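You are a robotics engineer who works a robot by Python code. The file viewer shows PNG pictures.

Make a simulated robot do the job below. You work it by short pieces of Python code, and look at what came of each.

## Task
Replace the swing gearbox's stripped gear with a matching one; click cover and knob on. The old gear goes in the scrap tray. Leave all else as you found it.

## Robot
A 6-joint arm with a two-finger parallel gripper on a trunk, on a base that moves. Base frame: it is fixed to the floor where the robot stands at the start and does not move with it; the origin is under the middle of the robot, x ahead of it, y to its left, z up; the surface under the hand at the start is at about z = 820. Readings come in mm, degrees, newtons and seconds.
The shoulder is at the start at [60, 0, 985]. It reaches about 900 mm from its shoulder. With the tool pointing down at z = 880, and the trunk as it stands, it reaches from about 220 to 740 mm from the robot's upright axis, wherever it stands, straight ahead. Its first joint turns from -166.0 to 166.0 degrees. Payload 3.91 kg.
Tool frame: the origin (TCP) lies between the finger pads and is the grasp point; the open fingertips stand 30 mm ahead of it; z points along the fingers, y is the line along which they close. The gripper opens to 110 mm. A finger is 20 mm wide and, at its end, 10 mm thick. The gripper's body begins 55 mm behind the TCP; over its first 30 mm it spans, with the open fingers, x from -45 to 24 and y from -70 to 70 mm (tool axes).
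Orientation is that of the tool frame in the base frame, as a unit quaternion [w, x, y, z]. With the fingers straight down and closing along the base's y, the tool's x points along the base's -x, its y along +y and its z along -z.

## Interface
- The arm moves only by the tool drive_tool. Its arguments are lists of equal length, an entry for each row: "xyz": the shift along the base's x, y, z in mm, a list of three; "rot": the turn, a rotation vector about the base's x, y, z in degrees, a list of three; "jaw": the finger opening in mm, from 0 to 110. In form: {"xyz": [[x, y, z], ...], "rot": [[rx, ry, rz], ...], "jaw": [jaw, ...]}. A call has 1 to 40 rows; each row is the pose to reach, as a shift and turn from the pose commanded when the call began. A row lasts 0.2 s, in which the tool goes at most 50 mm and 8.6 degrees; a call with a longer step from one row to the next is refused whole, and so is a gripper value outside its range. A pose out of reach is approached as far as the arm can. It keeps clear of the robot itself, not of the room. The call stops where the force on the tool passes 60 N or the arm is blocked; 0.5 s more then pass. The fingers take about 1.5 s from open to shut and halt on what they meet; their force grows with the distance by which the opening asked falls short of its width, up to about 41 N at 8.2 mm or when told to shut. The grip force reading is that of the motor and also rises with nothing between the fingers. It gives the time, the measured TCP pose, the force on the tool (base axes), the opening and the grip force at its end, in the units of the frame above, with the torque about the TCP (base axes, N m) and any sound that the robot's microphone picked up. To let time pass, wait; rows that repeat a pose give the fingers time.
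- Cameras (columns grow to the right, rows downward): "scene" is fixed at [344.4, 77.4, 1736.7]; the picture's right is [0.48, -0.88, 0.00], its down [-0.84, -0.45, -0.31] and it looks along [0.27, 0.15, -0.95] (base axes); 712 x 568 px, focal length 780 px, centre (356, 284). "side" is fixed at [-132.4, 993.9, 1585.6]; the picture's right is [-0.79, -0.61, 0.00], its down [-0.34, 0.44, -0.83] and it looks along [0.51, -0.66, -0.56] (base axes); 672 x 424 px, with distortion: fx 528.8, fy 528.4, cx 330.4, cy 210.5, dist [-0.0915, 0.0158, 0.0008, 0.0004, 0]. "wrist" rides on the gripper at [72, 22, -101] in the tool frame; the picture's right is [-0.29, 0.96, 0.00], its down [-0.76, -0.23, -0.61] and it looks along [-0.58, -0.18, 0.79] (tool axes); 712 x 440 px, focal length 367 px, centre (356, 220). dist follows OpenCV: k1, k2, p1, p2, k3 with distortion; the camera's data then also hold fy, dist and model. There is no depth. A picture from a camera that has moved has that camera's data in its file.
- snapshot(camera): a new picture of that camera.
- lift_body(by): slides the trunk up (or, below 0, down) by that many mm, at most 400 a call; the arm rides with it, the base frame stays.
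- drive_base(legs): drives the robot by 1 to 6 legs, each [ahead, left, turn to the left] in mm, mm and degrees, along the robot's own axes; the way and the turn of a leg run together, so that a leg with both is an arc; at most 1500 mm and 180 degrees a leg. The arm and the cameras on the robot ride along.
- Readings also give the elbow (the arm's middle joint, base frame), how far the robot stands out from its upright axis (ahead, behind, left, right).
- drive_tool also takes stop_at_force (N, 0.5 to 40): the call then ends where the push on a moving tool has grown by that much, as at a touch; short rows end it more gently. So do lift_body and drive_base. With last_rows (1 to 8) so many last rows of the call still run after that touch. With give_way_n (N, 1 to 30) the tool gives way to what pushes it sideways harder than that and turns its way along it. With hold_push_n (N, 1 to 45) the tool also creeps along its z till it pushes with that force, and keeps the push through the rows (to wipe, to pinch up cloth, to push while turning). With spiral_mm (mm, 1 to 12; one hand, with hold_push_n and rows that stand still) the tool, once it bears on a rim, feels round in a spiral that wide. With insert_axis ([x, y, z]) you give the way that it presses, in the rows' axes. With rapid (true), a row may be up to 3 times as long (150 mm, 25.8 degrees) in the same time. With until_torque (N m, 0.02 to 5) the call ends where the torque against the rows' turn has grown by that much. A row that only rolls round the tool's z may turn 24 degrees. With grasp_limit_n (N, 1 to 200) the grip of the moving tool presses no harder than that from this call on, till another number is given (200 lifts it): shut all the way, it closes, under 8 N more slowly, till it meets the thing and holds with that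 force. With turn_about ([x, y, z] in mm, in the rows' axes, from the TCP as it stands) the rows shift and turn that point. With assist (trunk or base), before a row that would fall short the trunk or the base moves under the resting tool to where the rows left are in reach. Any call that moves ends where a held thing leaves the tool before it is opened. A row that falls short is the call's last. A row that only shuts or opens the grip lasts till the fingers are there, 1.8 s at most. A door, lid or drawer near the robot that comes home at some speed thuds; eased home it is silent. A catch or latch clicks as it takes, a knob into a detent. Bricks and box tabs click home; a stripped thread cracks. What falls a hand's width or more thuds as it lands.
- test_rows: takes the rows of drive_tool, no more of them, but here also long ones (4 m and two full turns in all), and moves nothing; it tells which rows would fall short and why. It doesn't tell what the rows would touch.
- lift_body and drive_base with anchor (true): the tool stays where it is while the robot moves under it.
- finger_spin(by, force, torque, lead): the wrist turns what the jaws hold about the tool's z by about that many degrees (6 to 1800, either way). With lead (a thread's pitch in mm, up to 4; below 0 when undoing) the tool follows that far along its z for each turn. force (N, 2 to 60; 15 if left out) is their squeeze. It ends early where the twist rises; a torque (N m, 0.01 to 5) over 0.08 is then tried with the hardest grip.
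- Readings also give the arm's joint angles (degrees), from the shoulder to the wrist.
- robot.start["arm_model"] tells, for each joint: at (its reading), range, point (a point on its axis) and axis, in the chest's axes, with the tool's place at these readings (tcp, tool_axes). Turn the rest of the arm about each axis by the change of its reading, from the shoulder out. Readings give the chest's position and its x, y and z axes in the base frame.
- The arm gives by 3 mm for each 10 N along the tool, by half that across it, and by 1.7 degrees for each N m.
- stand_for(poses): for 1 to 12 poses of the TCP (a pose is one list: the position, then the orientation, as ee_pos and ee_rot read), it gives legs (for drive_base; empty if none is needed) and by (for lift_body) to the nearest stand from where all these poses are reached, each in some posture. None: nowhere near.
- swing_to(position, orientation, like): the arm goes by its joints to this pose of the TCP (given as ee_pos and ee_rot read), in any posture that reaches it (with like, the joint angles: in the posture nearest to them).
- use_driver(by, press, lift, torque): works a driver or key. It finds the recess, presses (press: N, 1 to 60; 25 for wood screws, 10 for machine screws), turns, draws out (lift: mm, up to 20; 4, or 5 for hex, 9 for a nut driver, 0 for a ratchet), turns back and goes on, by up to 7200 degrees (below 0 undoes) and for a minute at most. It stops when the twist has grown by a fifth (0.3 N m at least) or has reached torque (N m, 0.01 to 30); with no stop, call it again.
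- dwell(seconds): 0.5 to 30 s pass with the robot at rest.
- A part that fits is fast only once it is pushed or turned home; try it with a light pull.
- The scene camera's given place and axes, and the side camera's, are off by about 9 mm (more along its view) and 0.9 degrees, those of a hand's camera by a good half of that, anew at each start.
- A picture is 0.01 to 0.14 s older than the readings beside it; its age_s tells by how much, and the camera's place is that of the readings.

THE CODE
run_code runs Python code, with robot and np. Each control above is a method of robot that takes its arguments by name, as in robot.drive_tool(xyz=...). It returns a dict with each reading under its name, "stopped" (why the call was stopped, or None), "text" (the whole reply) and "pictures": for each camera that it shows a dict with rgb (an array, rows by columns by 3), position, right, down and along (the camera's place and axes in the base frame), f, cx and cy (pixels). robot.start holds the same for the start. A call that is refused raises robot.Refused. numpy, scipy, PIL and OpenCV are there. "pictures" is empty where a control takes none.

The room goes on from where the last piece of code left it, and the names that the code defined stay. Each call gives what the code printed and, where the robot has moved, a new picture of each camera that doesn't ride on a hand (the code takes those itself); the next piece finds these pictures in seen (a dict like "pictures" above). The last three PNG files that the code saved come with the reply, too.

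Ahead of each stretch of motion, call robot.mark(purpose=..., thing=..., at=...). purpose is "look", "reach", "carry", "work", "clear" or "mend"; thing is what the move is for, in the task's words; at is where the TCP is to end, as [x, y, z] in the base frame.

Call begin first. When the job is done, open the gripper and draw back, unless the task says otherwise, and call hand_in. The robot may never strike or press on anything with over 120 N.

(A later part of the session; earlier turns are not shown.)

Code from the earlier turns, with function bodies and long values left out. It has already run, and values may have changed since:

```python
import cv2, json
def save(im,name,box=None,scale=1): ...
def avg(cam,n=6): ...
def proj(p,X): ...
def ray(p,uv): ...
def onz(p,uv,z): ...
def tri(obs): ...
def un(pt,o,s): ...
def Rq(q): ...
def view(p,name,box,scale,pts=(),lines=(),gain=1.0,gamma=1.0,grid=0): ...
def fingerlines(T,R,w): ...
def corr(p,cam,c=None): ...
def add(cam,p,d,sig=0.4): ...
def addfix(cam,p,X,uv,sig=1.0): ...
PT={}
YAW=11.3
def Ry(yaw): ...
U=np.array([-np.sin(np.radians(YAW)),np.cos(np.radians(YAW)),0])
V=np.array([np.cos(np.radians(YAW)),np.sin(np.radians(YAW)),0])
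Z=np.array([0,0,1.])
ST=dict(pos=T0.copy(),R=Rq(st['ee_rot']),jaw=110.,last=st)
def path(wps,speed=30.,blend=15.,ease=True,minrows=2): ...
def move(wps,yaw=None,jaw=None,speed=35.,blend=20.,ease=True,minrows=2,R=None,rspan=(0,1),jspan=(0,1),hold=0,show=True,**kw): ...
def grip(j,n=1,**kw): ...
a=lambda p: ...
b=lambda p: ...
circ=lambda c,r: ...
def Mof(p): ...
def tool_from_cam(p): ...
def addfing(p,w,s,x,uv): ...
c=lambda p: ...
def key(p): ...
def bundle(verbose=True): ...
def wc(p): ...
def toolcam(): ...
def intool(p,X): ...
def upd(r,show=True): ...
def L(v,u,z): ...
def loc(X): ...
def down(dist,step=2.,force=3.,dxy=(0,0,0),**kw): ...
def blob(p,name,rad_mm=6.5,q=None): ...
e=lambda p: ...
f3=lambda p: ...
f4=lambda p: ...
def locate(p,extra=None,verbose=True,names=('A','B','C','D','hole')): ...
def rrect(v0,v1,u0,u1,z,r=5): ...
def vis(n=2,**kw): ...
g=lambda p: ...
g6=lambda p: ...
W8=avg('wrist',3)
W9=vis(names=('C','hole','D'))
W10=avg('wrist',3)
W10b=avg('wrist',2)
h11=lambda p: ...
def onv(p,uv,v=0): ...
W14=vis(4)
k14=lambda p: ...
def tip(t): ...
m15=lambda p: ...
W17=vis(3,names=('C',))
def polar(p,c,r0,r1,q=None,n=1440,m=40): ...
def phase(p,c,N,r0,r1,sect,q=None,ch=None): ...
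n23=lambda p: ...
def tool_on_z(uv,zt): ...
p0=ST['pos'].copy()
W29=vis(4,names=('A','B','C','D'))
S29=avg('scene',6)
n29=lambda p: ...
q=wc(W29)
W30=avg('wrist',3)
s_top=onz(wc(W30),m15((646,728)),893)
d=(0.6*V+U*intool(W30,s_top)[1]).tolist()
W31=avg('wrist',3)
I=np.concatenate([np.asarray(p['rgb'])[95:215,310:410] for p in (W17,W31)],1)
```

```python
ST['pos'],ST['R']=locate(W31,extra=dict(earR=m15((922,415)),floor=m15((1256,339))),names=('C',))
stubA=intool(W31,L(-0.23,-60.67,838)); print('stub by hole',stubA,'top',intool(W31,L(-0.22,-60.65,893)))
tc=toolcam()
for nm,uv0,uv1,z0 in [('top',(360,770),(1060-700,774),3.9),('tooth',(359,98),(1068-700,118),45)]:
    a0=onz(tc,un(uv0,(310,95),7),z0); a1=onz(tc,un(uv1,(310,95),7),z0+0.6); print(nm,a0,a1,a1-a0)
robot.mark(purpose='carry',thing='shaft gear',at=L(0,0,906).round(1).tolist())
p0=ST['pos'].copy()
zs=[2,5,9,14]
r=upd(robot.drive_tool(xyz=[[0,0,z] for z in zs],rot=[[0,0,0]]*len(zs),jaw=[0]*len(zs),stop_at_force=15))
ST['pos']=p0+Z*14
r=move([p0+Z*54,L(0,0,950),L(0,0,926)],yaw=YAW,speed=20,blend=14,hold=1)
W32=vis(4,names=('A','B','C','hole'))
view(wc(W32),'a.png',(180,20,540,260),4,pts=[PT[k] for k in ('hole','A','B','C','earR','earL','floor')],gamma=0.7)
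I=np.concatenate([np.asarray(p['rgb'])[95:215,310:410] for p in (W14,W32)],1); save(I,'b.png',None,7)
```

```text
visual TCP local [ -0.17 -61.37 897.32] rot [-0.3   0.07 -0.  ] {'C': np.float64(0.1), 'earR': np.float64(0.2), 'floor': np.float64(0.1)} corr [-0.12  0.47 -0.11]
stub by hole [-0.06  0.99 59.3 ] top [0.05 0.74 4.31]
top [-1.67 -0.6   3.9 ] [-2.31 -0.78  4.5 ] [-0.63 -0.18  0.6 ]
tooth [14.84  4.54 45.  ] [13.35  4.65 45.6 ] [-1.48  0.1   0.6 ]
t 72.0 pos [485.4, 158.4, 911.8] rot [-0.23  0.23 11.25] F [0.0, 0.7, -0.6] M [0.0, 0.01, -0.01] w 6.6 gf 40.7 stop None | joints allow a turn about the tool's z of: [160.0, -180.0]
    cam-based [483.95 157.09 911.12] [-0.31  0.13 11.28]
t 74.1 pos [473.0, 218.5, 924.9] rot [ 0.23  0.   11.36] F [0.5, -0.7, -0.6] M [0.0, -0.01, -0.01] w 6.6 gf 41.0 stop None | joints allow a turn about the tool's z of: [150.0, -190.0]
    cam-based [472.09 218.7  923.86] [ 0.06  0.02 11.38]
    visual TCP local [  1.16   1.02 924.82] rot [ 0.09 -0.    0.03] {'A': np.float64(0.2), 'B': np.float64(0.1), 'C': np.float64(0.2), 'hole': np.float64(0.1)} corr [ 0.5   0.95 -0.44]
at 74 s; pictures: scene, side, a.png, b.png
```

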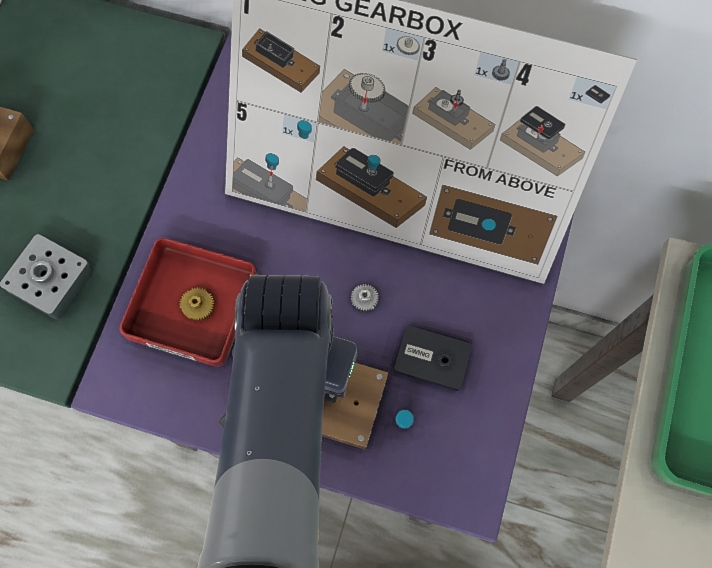

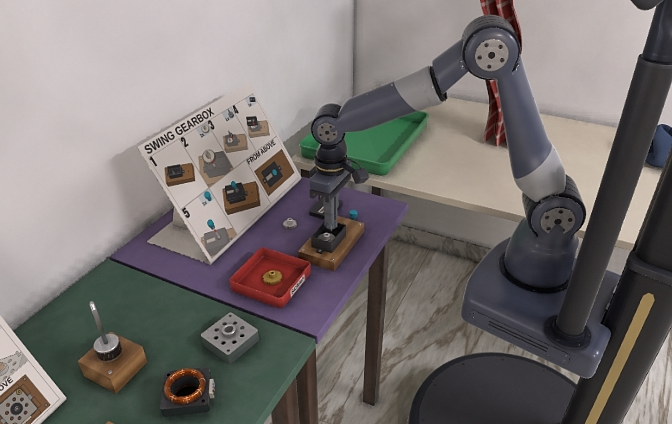

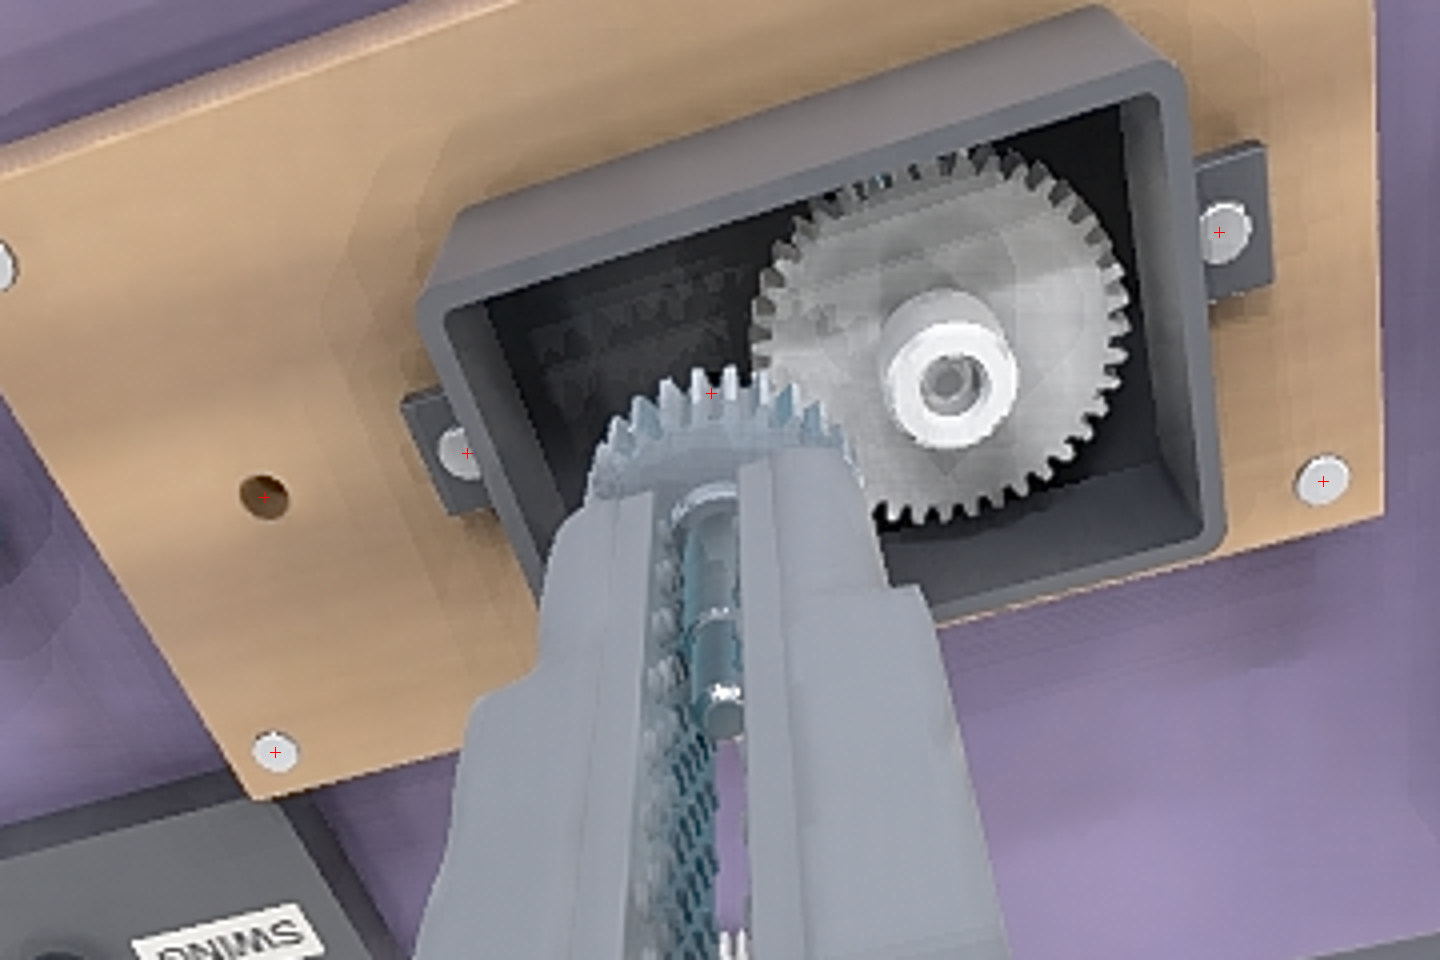

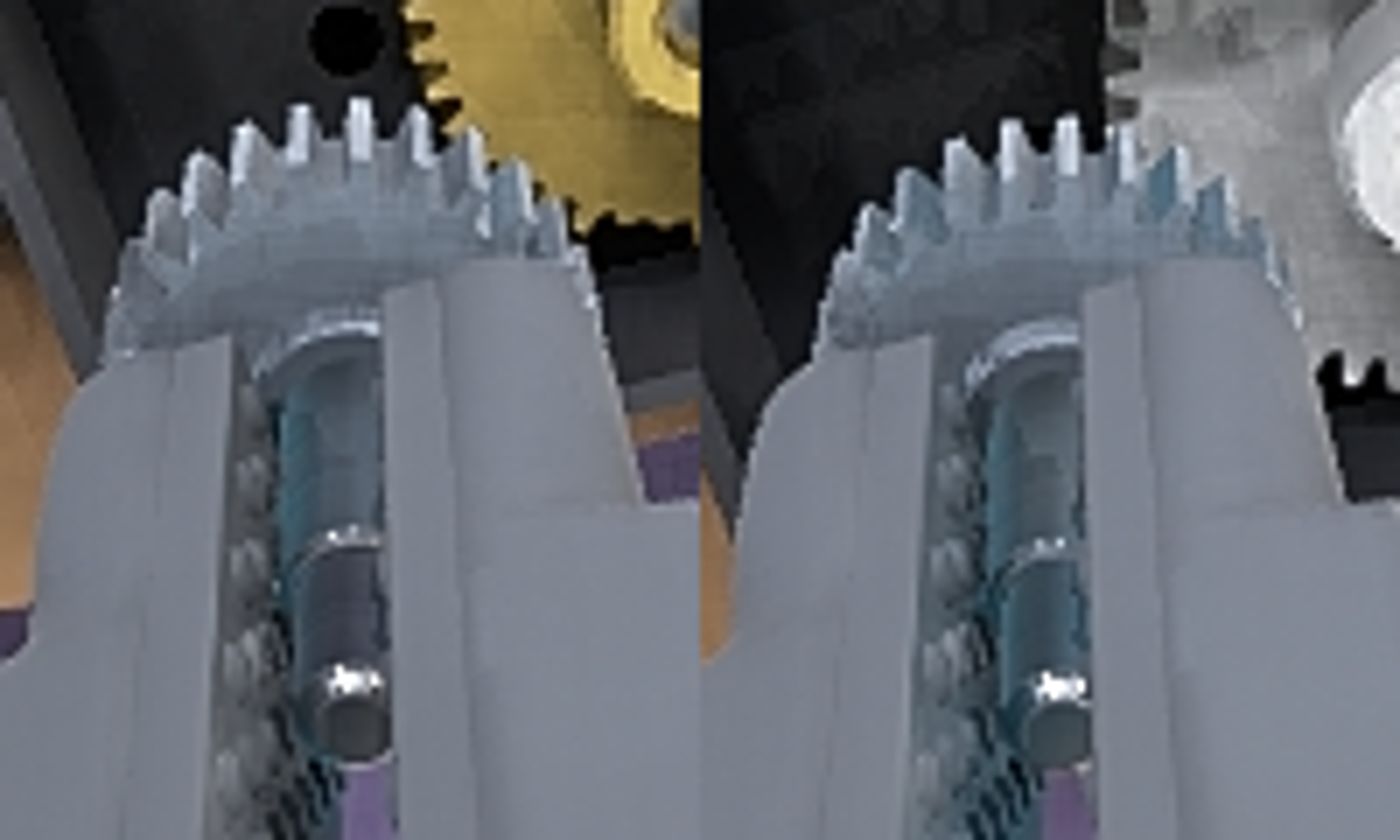

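```python
stub2=np.array([-0.25,0.7,59.0]); FH=L(0,0.1,853.2)
e0=FH-tip(stub2); print('err',e0@V,e0@U,e0[2])
r=down(10,step=2.5,force=3,dxy=(e0@V)*V+(e0@U)*U)
W33=vis(3,names=('A','B','C','hole')); e1=FH-tip(stub2); print('err',e1@V,e1@U,e1[2])
```

```text
err -1.4295480384973025 -1.7126828657300794 -12.620617168599551
t 75.2 pos [471.5, 217.4, 916.2] rot [ 0.23  0.   11.36] F [0.5, -0.7, 0.2] M [0.0, -0.01, -0.02] w 6.6 gf 41.0 stop None | joints allow a turn about the tool's z of: [150.0, -180.0]
    cam-based [471.12 216.44 914.58] [ 0.17 -0.02 11.33]
    visual TCP local [ -1.06  -0.96 915.49] rot [ 0.18 -0.02  0.03] {'A': np.float64(0.1), 'B': np.float64(0.2), 'C': np.float64(0.1), 'hole': np.float64(0.1)} corr [ 0.3   0.3  -0.89]
err 0.754376365454258 0.1818618425864699 -3.2939598181276324
at 75 s; pictures: scene, side
```

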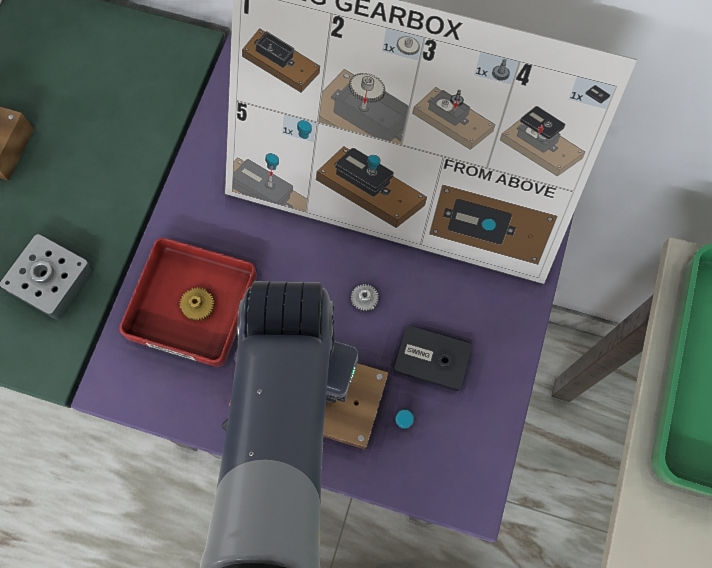

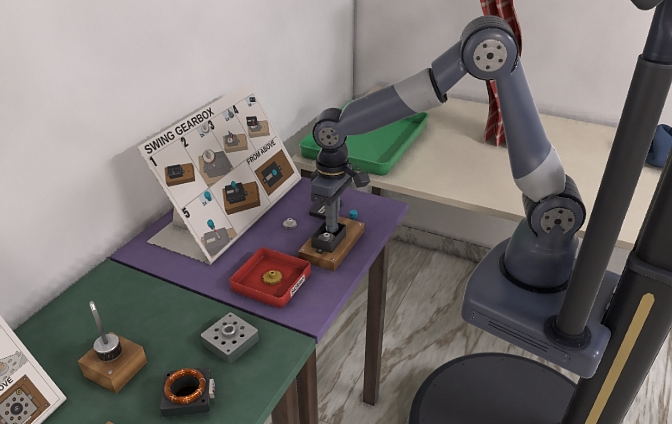

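```python
robot.mark(purpose='work',thing='shaft gear',at=L(-0.3,-0.7,906.3).round(1).tolist())
err=0.6*V+0.1*U
xyz=[(err-Z*z).tolist() for z in (0.5,1.5,2.5,3.5,4.5,5.7,7,8.3,9.6,10.8,12,13)]
r=upd(robot.drive_tool(xyz=xyz,rot=[[0,0,0]]*len(xyz),jaw=[0]*len(xyz),stop_at_force=4))
W34=vis(3,names=('A','B','C','hole')); e1=FH-tip(stub2); print('err',e1@V,e1@U,e1[2])
view(wc(W34),'a.png',(250,40,480,240),6,pts=[PT['shaft'],PT['hubold']],gamma=0.8)
```

```text
t 77.2 pos [472.9, 217.7, 912.8] rot [ 0.34 -0.11 11.36] F [0.1, 0.1, 1.0] M [0.07, 0.01, -0.02] w 6.6 gf 41.2 stop stopped in row 8: the force on the tool changed by as much as was asked; the commanded pose now lies on the row's line, as far along as the tool got | joints allow a turn about the tool's z of: [150.0, -180.0] / stopped in row 8: the force on the tool changed by as much as was asked; the commanded pose now lies on the row's line, as far along as the tool got
    cam-based [471.53 215.76 912.43] [ 0.37 -0.09 11.39]
    visual TCP local [  0.1   -1.31 912.6 ] rot [ 0.38 -0.07  0.1 ] {'A': np.float64(0.0), 'B': np.float64(0.1), 'C': np.float64(0.0), 'hole': np.float64(0.1)} corr [0.89 0.45 0.16]
err -0.501602239143878 0.3366482681064423 -0.40766165714569524
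at 77 s; pictures: scene, side, a.png
```

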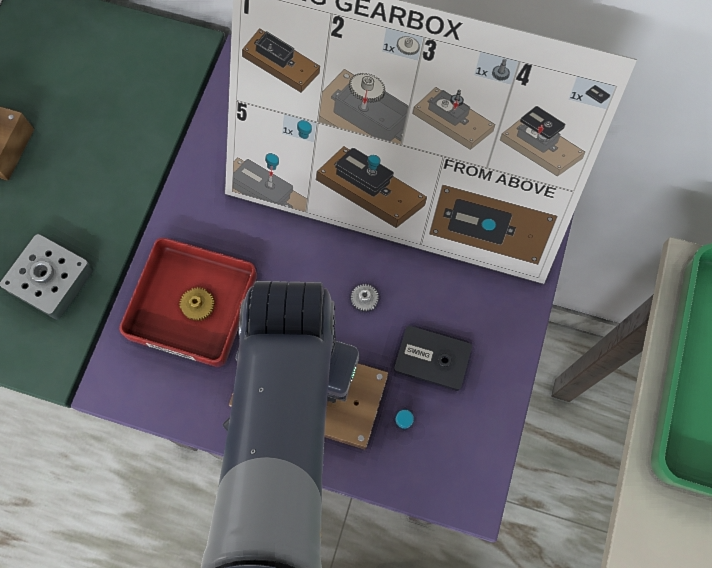

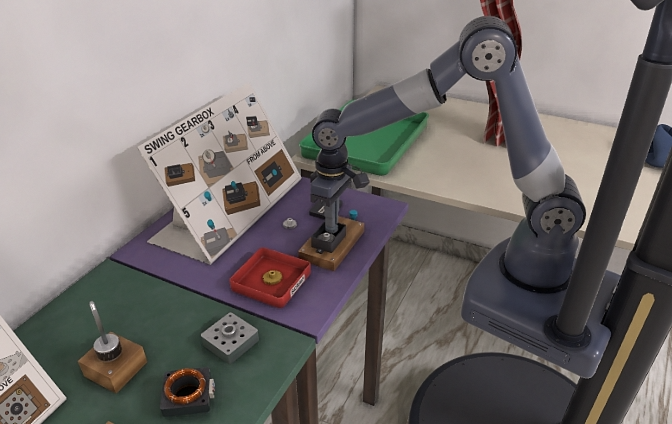

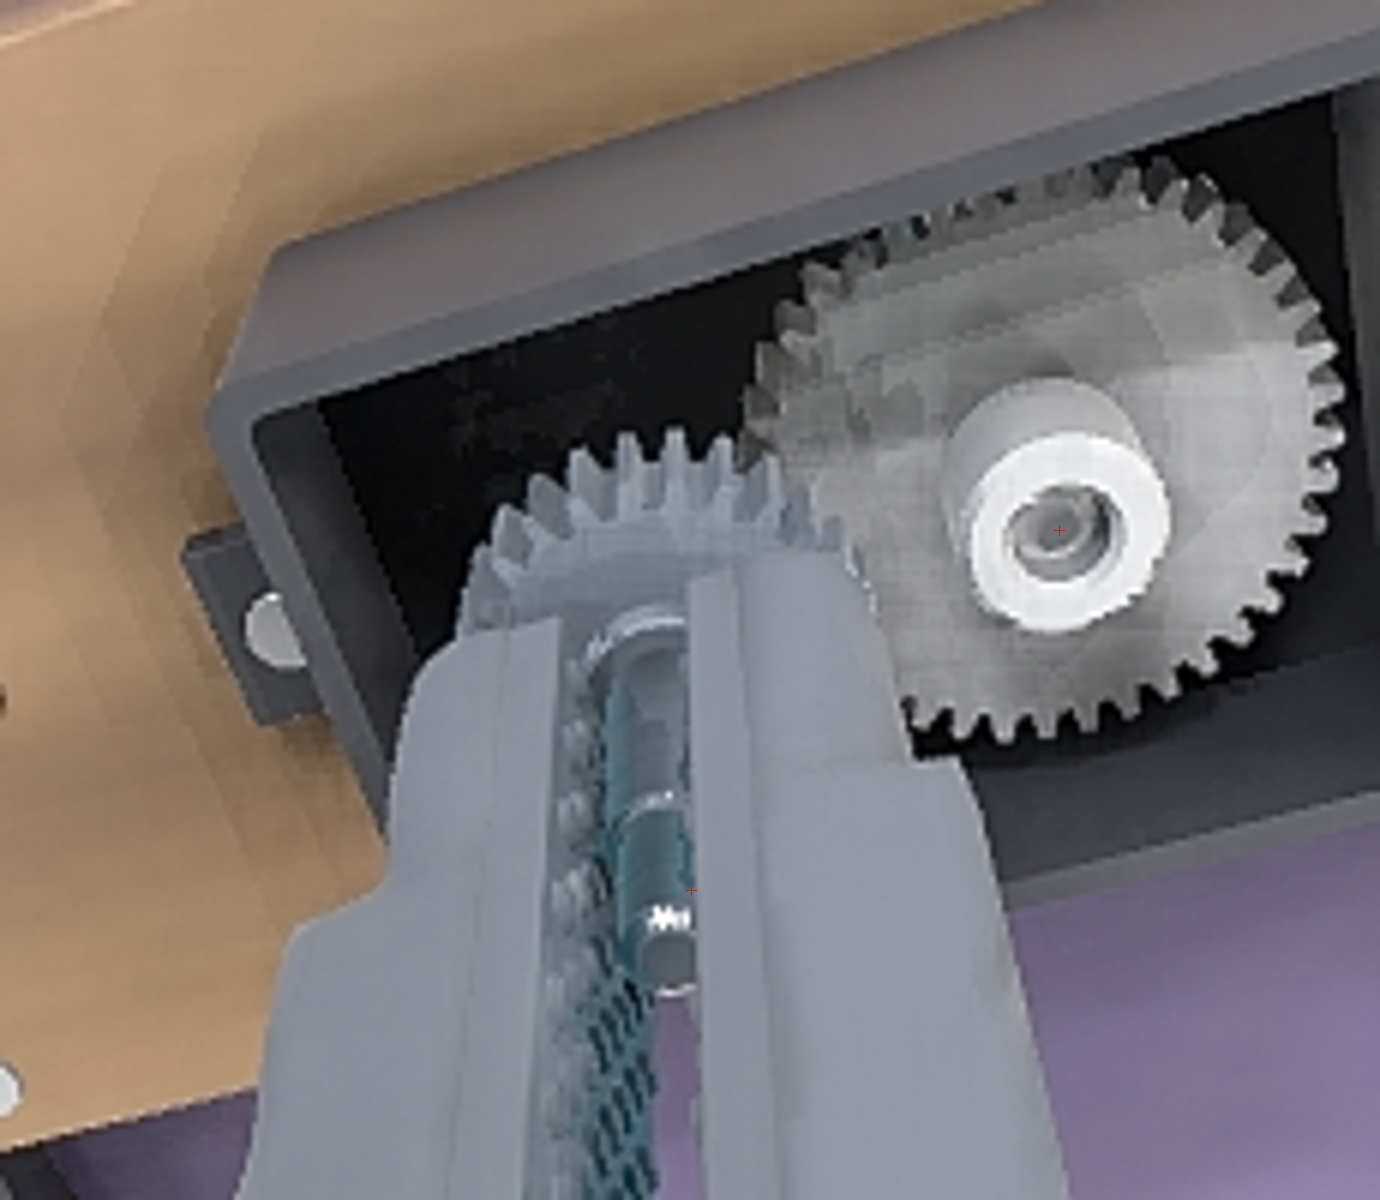

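```python
err=-0.6*V+0.45*U
xyz=[(err+Z*0.3).tolist(),(err+Z*0.3).tolist()]+[(err-Z*1.1*k).tolist() for k in range(1,11)]
r=upd(robot.drive_tool(xyz=xyz,rot=[[0,0,0]]*len(xyz),jaw=[0]*len(xyz),stop_at_force=4))
W35=vis(3,names=('A','B','C','hole')); e1=FH-tip(stub2); print('err',e1@V,e1@U,e1[2])
view(wc(W35),'a.png',(250,40,480,240),6,pts=[PT['shaft'],PT['hubold']],gamma=0.8)
```

```text
t 78.8 pos [472.2, 217.6, 912.3] rot [ 0.23 -0.11 11.36] F [1.0, 0.2, -0.5] M [0.01, -0.05, 0.02] w 6.6 gf 40.9 stop stopped in row 6: the force on the tool changed by as much as was asked; the commanded pose now lies on the row's line, as far along as the tool got | joints allow a turn about the tool's z of: [150.0, -190.0] / stopped in row 6: the force on the tool changed by as much as was asked; the commanded pose now lies on the row's line, as far along as the tool got
    cam-based [471.29 218.28 911.37] [ 0.16 -0.16 11.36]
    visual TCP local [ -0.67   0.03 911.81] rot [ 0.17 -0.15  0.05] {'A': np.float64(0.0), 'B': np.float64(0.1), 'C': np.float64(0.1), 'hole': np.float64(0.2)} corr [-0.46  0.11 -0.46]
err 0.23751990274088577 -0.776586426148015 0.39136643324354736
at 79 s; pictures: scene, side, a.png
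```

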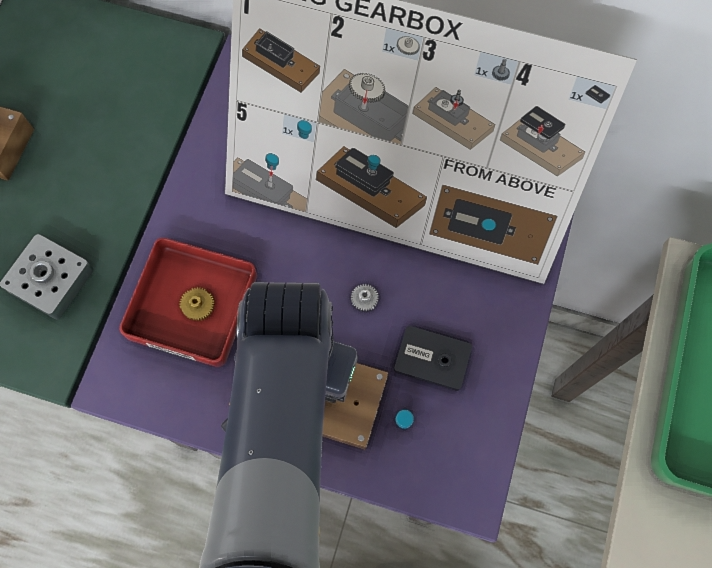

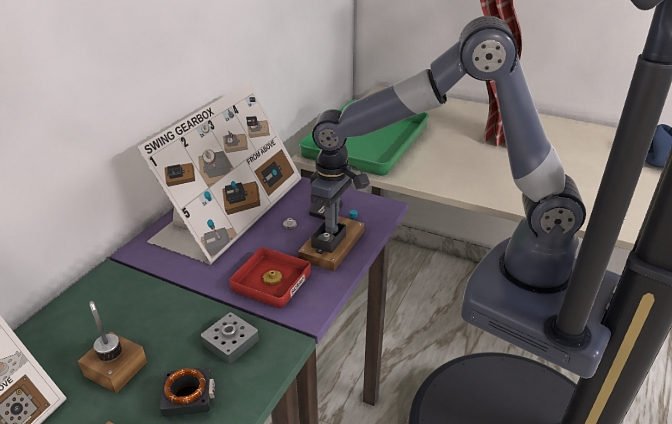

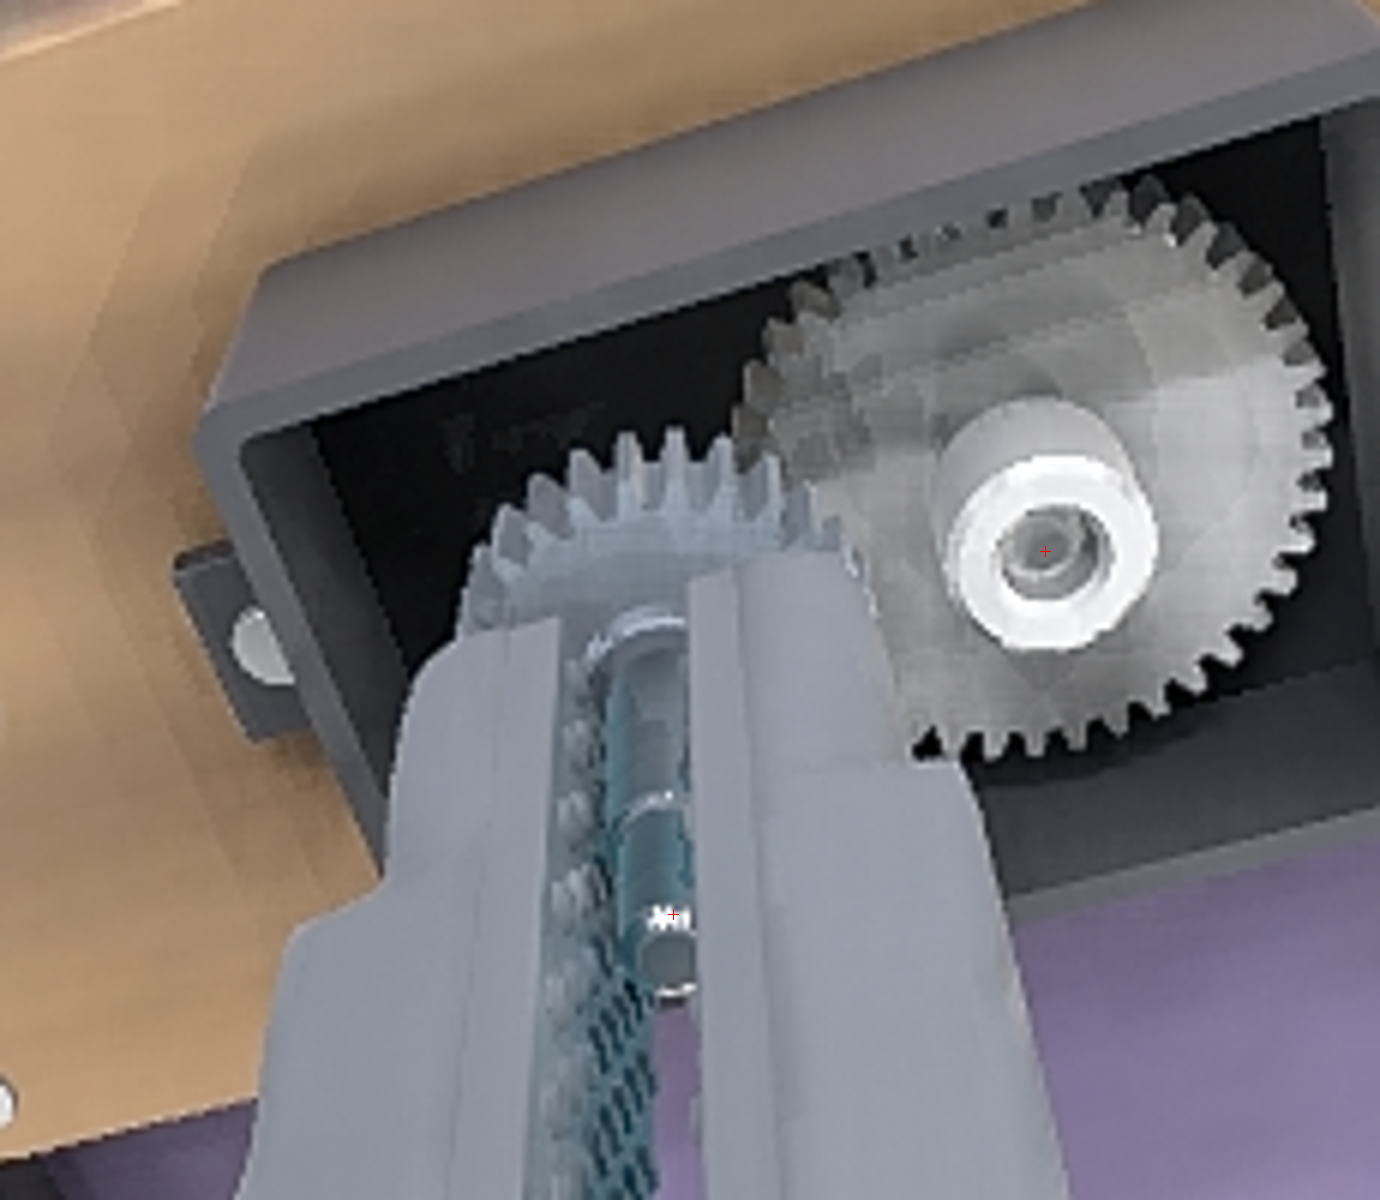

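```python
r=upd(robot.drive_tool(xyz=[[0,0,0]]*3,rot=[[0,0,0]]*3,jaw=[0]*3,hold_push_n=7,spiral_mm=2))
W36=vis(3,names=('A','B','C','hole')); e1=FH-tip(stub2); print('err',e1@V,e1@U,e1[2])
view(wc(W36),'a.png',(250,40,480,240),6,pts=[PT['shaft'],PT['hubold']],gamma=0.8)
```

```text
t 96.2 pos [470.2, 216.6, 906.7] rot [ 0.   -1.03 10.33] F [4.3, -0.5, 7.4] M [-0.04, -0.24, 0.02] w 6.6 gf 41.0 stop None | mean force: [1.31, 1.16, 6.56] / joints allow a turn about the tool's z of: [150.0, -190.0] / the tool went since the first touch: [-0.8, 0.1, -0.1]
    cam-based [469.61 217.28 905.48] [-0.07 -0.97 10.35]
    visual TCP local [ -1.55   0.53 906.58] rot [-0.18 -0.95 -0.59] {'A': np.float64(0.5), 'B': np.float64(0.3), 'C': np.float64(0.5), 'hole': np.float64(0.2)} corr [ 0.81  1.01 -0.61]
err 0.36590025902909357 -0.7512220450621955 5.613420726756772
at 96 s; pictures: scene, side, a.png
```

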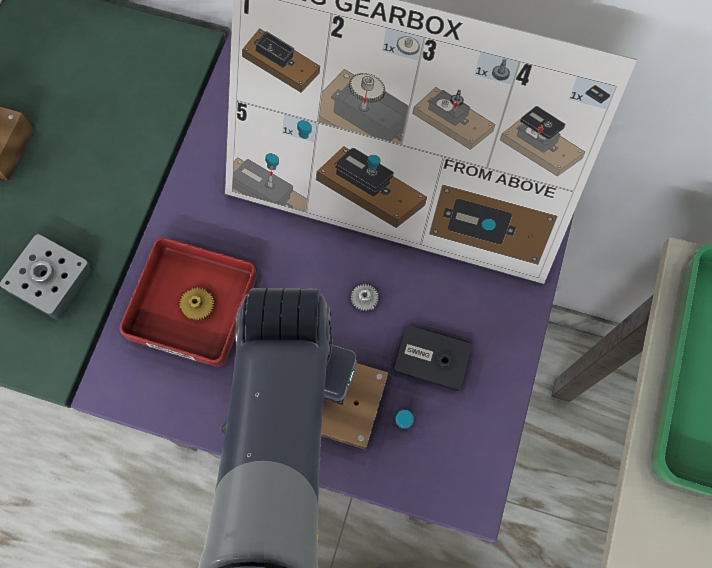

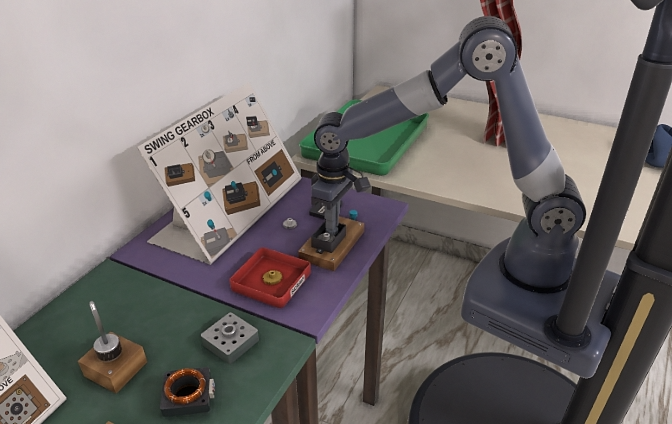

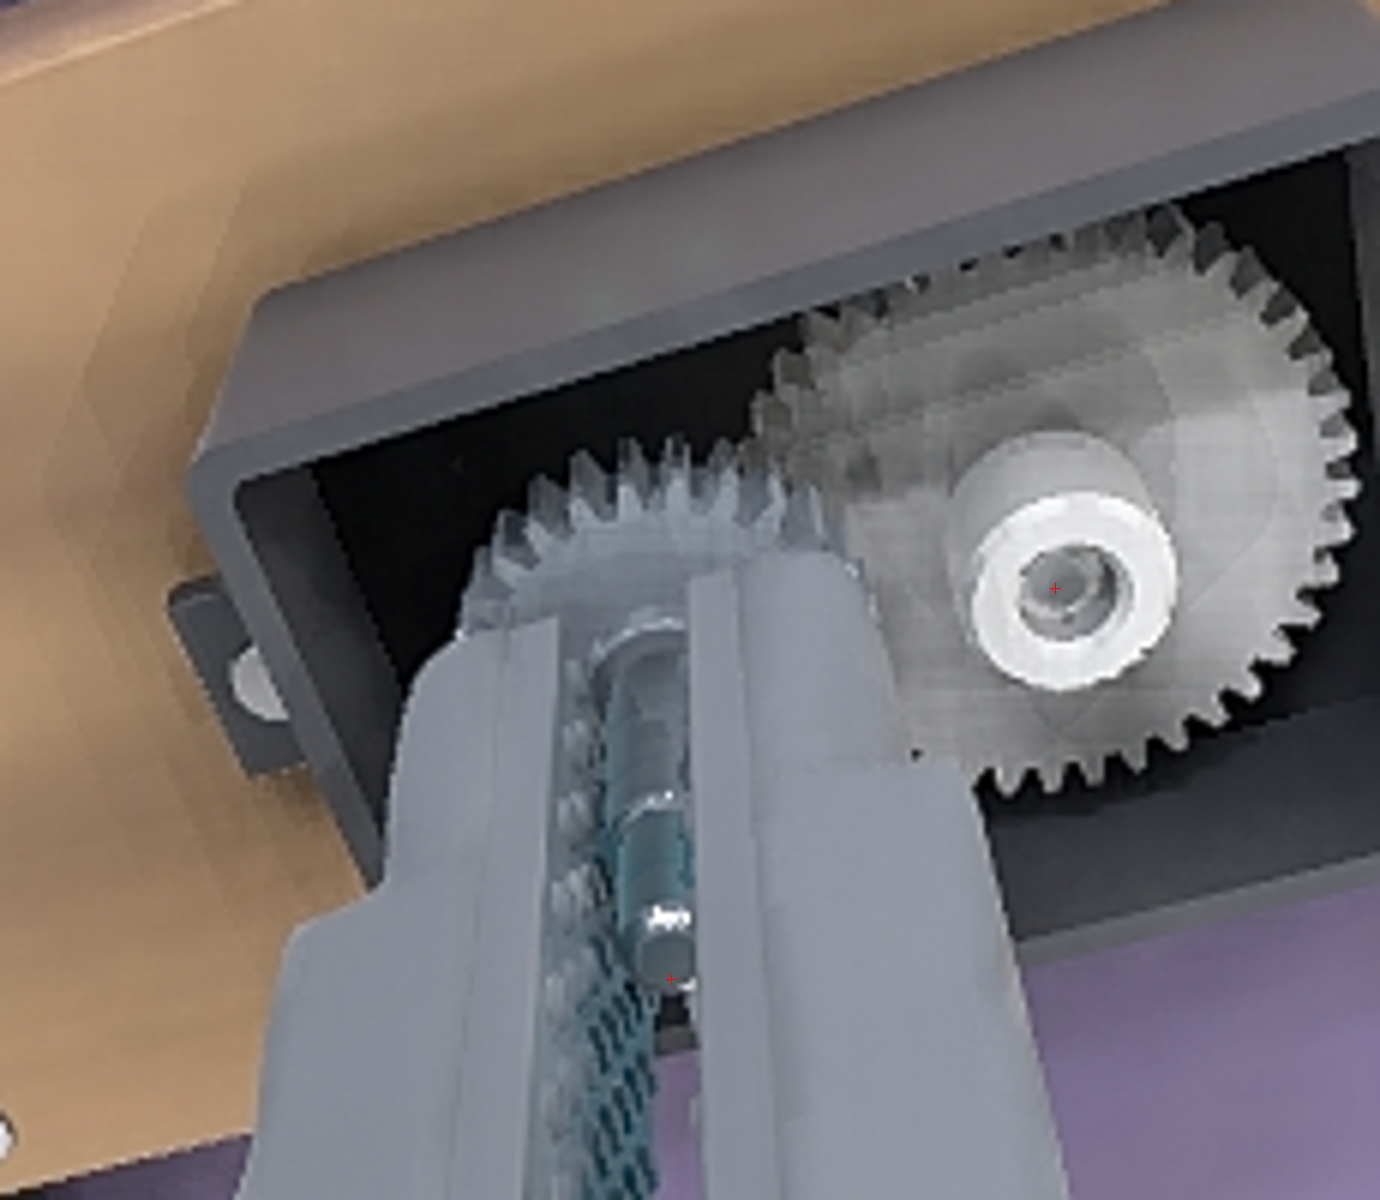

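```python
robot.mark(purpose='clear',thing='shaft gear',at=L(0,0,945).round(1).tolist())
d=(Z*2+0.6*V).tolist()
r=upd(robot.drive_tool(xyz=[d,d],rot=[[0,0.3,0.3]]*2,jaw=[0,19])); ST['jaw']=19
r=move([L(-0.5,0,945)],yaw=YAW,jaw=45,jspan=(0.25,1),speed=20)
W37=vis(3,names=('A','B','C','hole'))
view(wc(W37),'a.png',(270,20,480,200),7,pts=[PT['shaft'],PT['hubold']],lines=[circ(L(0,0.1,867),15),circ(L(0,0,890),4)],gamma=0.8)
view(wc(W37),'b.png',(0,0,712,440),2)
```

```text
t 97.0 pos [468.1, 218.3, 905.0] rot [ 0.11 -0.11 11.59] F [-0.4, 0.4, -0.6] M [-0.01, -0.01, -0.03] w 19.3 gf 0.1 stop None | joints allow a turn about the tool's z of: [150.0, -180.0]
    cam-based [468.9  217.35 905.53] [ 0.18  0.02 11.72]
t 98.0 pos [470.8, 219.4, 945.2] rot [ 0.11  0.23 11.14] F [0.1, -0.1, -0.6] M [0.01, 0.0, 0.0] w 44.3 gf 0.0 stop None | joints allow a turn about the tool's z of: [150.0, -190.0]
    cam-based [470.08 217.79 945.35] [ 0.08  0.18 11.22]
    visual TCP local [ -0.65   0.48 944.9 ] rot [ 0.09  0.17 -0.11] {'A': np.float64(0.2), 'C': np.float64(0.2), 'hole': np.float64(0.1)} corr [0.55 0.38 0.88]
at 98 s; pictures: scene, side, a.png, b.png
```

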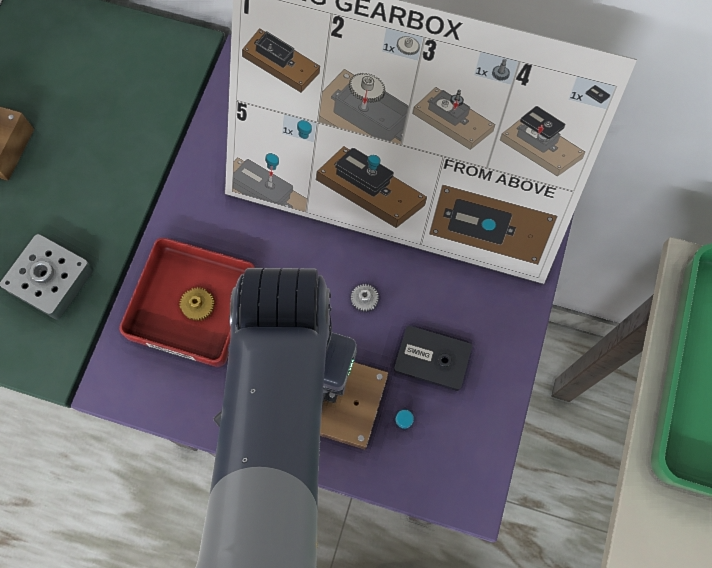

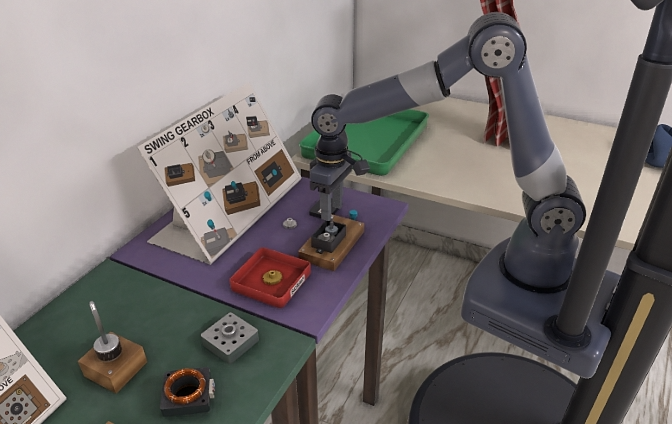

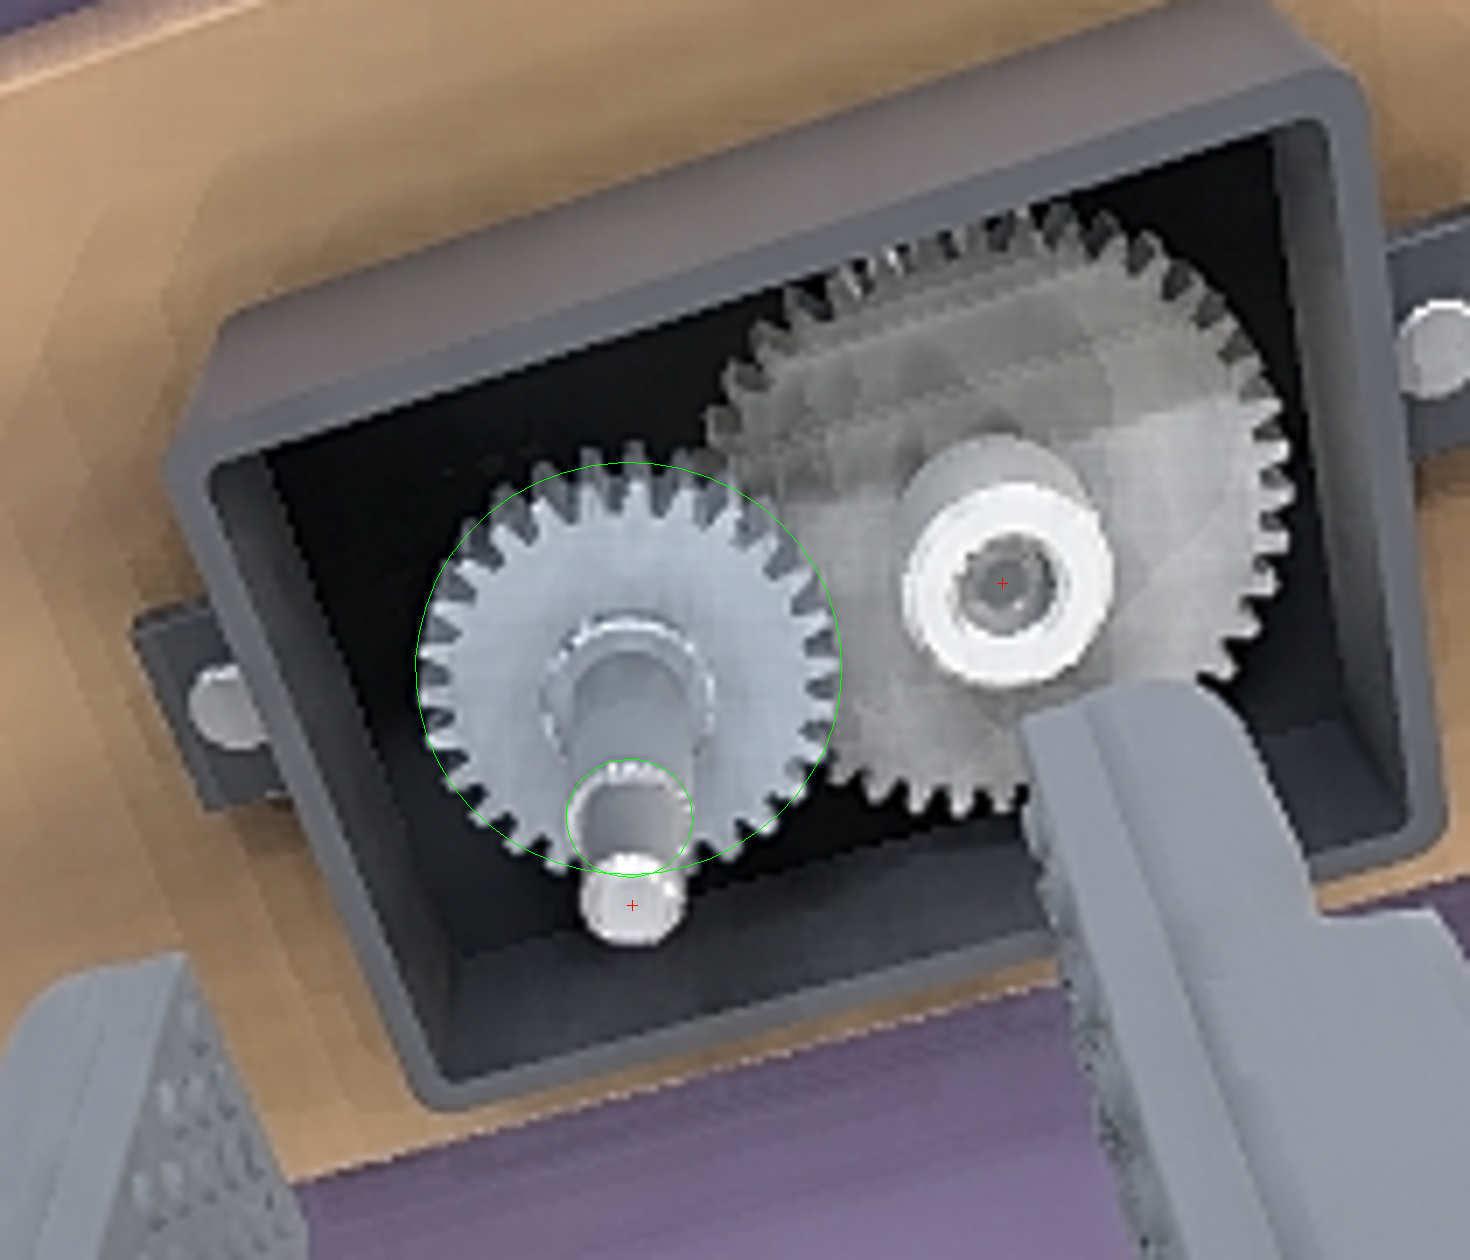

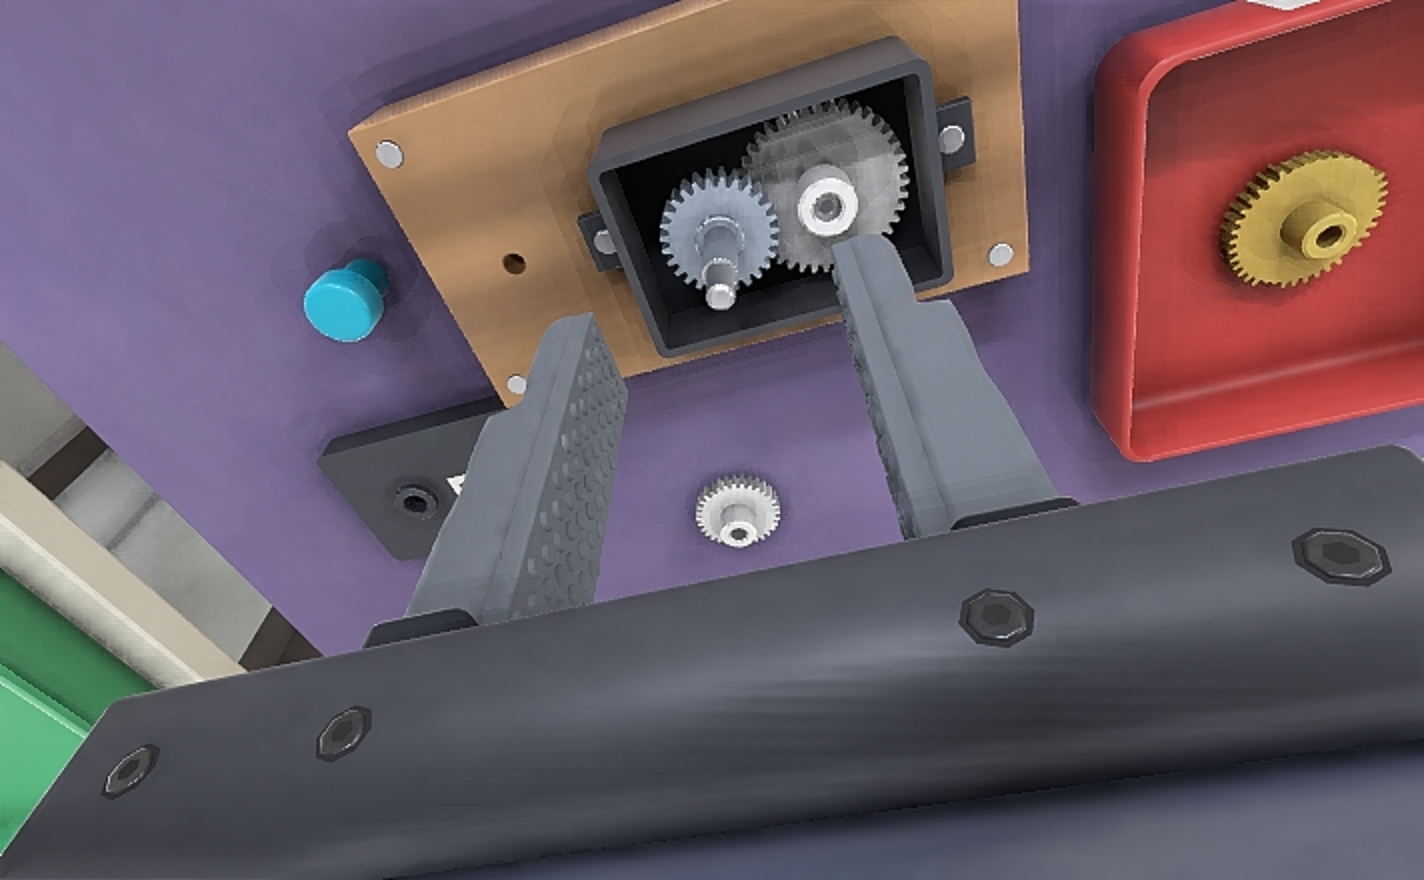

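```python
PC=np.array([579.3,104.3,0])
robot.mark(purpose='reach',thing='cover',at=[579.3,104.3,852])
r=move([PC+Z*935,PC+Z*855],yaw=11.45,jaw=96,jspan=(0.05,0.6),speed=32,blend=45,hold=1)
W38=avg('wrist',3)
def label(p,q=None):
    img=np.asarray(p['rgb'],np.float32); x0,y0,x1,y1=330,100,500,220
    sub=cv2.resize(img[y0:y1,x0:x1].mean(2),None,fx=6,fy=6,interpolation=cv2.INTER_CUBIC)
    c=sub[150:450,200:700]; th=(np.percentile(c,90)+np.percentile(c,15))/2
    m=(sub>th).astype(np.uint8); cs,_=cv2.findContours(m,cv2.RETR_EXTERNAL,cv2.CHAIN_APPROX_NONE)
    cs=[k for k in cs if cv2.pointPolygonTest(k,(480.,360.),False)>0 or cv2.contourArea(k)>50000]
    k=max(cs,key=lambda k:cv2.contourArea(k)/max(1,cv2.contourArea(cv2.convexHull(k)))*(cv2.contourArea(k)>50000))
    ap=cv2.approxPolyDP(cv2.convexHull(k),25,True)[:,0].astype(float); P=k[:,0].astype(float); lines=[]
    for i in range(len(ap)):
        A_,B_=ap[i],ap[(i+1)%len(ap)]; dd=(B_-A_)/np.linalg.norm(B_-A_); t=(P-A_)@dd; s=(P-A_)@[-dd[1],dd[0]]
        sel=(abs(s)<10)&(t>15)&(t<np.linalg.norm(B_-A_)-15); vx,vy,xx,yy=cv2.fitLine(P[sel].astype(np.float32),cv2.DIST_HUBER,0,.01,.01).ravel(); lines.append(np.cross([xx,yy,1],[xx+vx,yy+vy,1]))
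    C=np.array([np.cross(lines[i-1],lines[i]) for i in range(len(lines))]); C=(C[:,:2]/C[:,2:]+0.5)/6+[x0,y0]
    cen=C.mean(0); out={}
    left=sorted([c for c in C if c[0]<cen[0]],key=lambda c:c[1]); right=sorted([c for c in C if c[0]>cen[0]],key=lambda c:c[1])
    return dict(L1=left[0],L4=left[1],L2=right[0],L3=right[1])
for nm,p in dict(W8=W8,W9=W9,W10=W10,W10b=W10b,W38=W38).items():
    try: print(nm,{k:v.round(2).tolist() for k,v in label(p).items()})
    except Exception as ex_: print(nm,'fail',ex_)
view(W38,'a.png',(160,10,560,290),3.5,gamma=0.7)
```

```text
t 100.6 pos [577.2, 103.3, 855.1] rot [ 0.    0.23 11.14] F [-0.1, 0.1, -0.1] M [-0.01, 0.03, 0.03] w 96.3 gf 0.1 stop None | joints allow a turn about the tool's z of: [170.0, -170.0]
    cam-based [576.75 103.48 855.19] [-0.06  0.1  11.23]
W8 {'L1': [361.82, 158.13], 'L4': [370.9, 185.79], 'L2': [452.36, 133.92], 'L3': [456.62, 163.91]}
W9 {'L1': [361.86, 158.12], 'L4': [370.8, 185.83], 'L2': [452.32, 133.91], 'L3': [456.64, 163.89]}
W10 {'L1': [361.84, 158.16], 'L4': [370.82, 185.83], 'L2': [452.24, 134.05], 'L3': [456.59, 163.95]}
W10b {'L1': [360.14, 155.18], 'L4': [369.33, 183.04], 'L2': [450.94, 131.16], 'L3': [455.43, 161.37]}
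W38 {'L1': [367.35, 156.36], 'L4': [376.11, 183.62], 'L2': [456.23, 132.59], 'L3': [460.58, 162.0]}
at 101 s; pictures: scene, side, a.png
```

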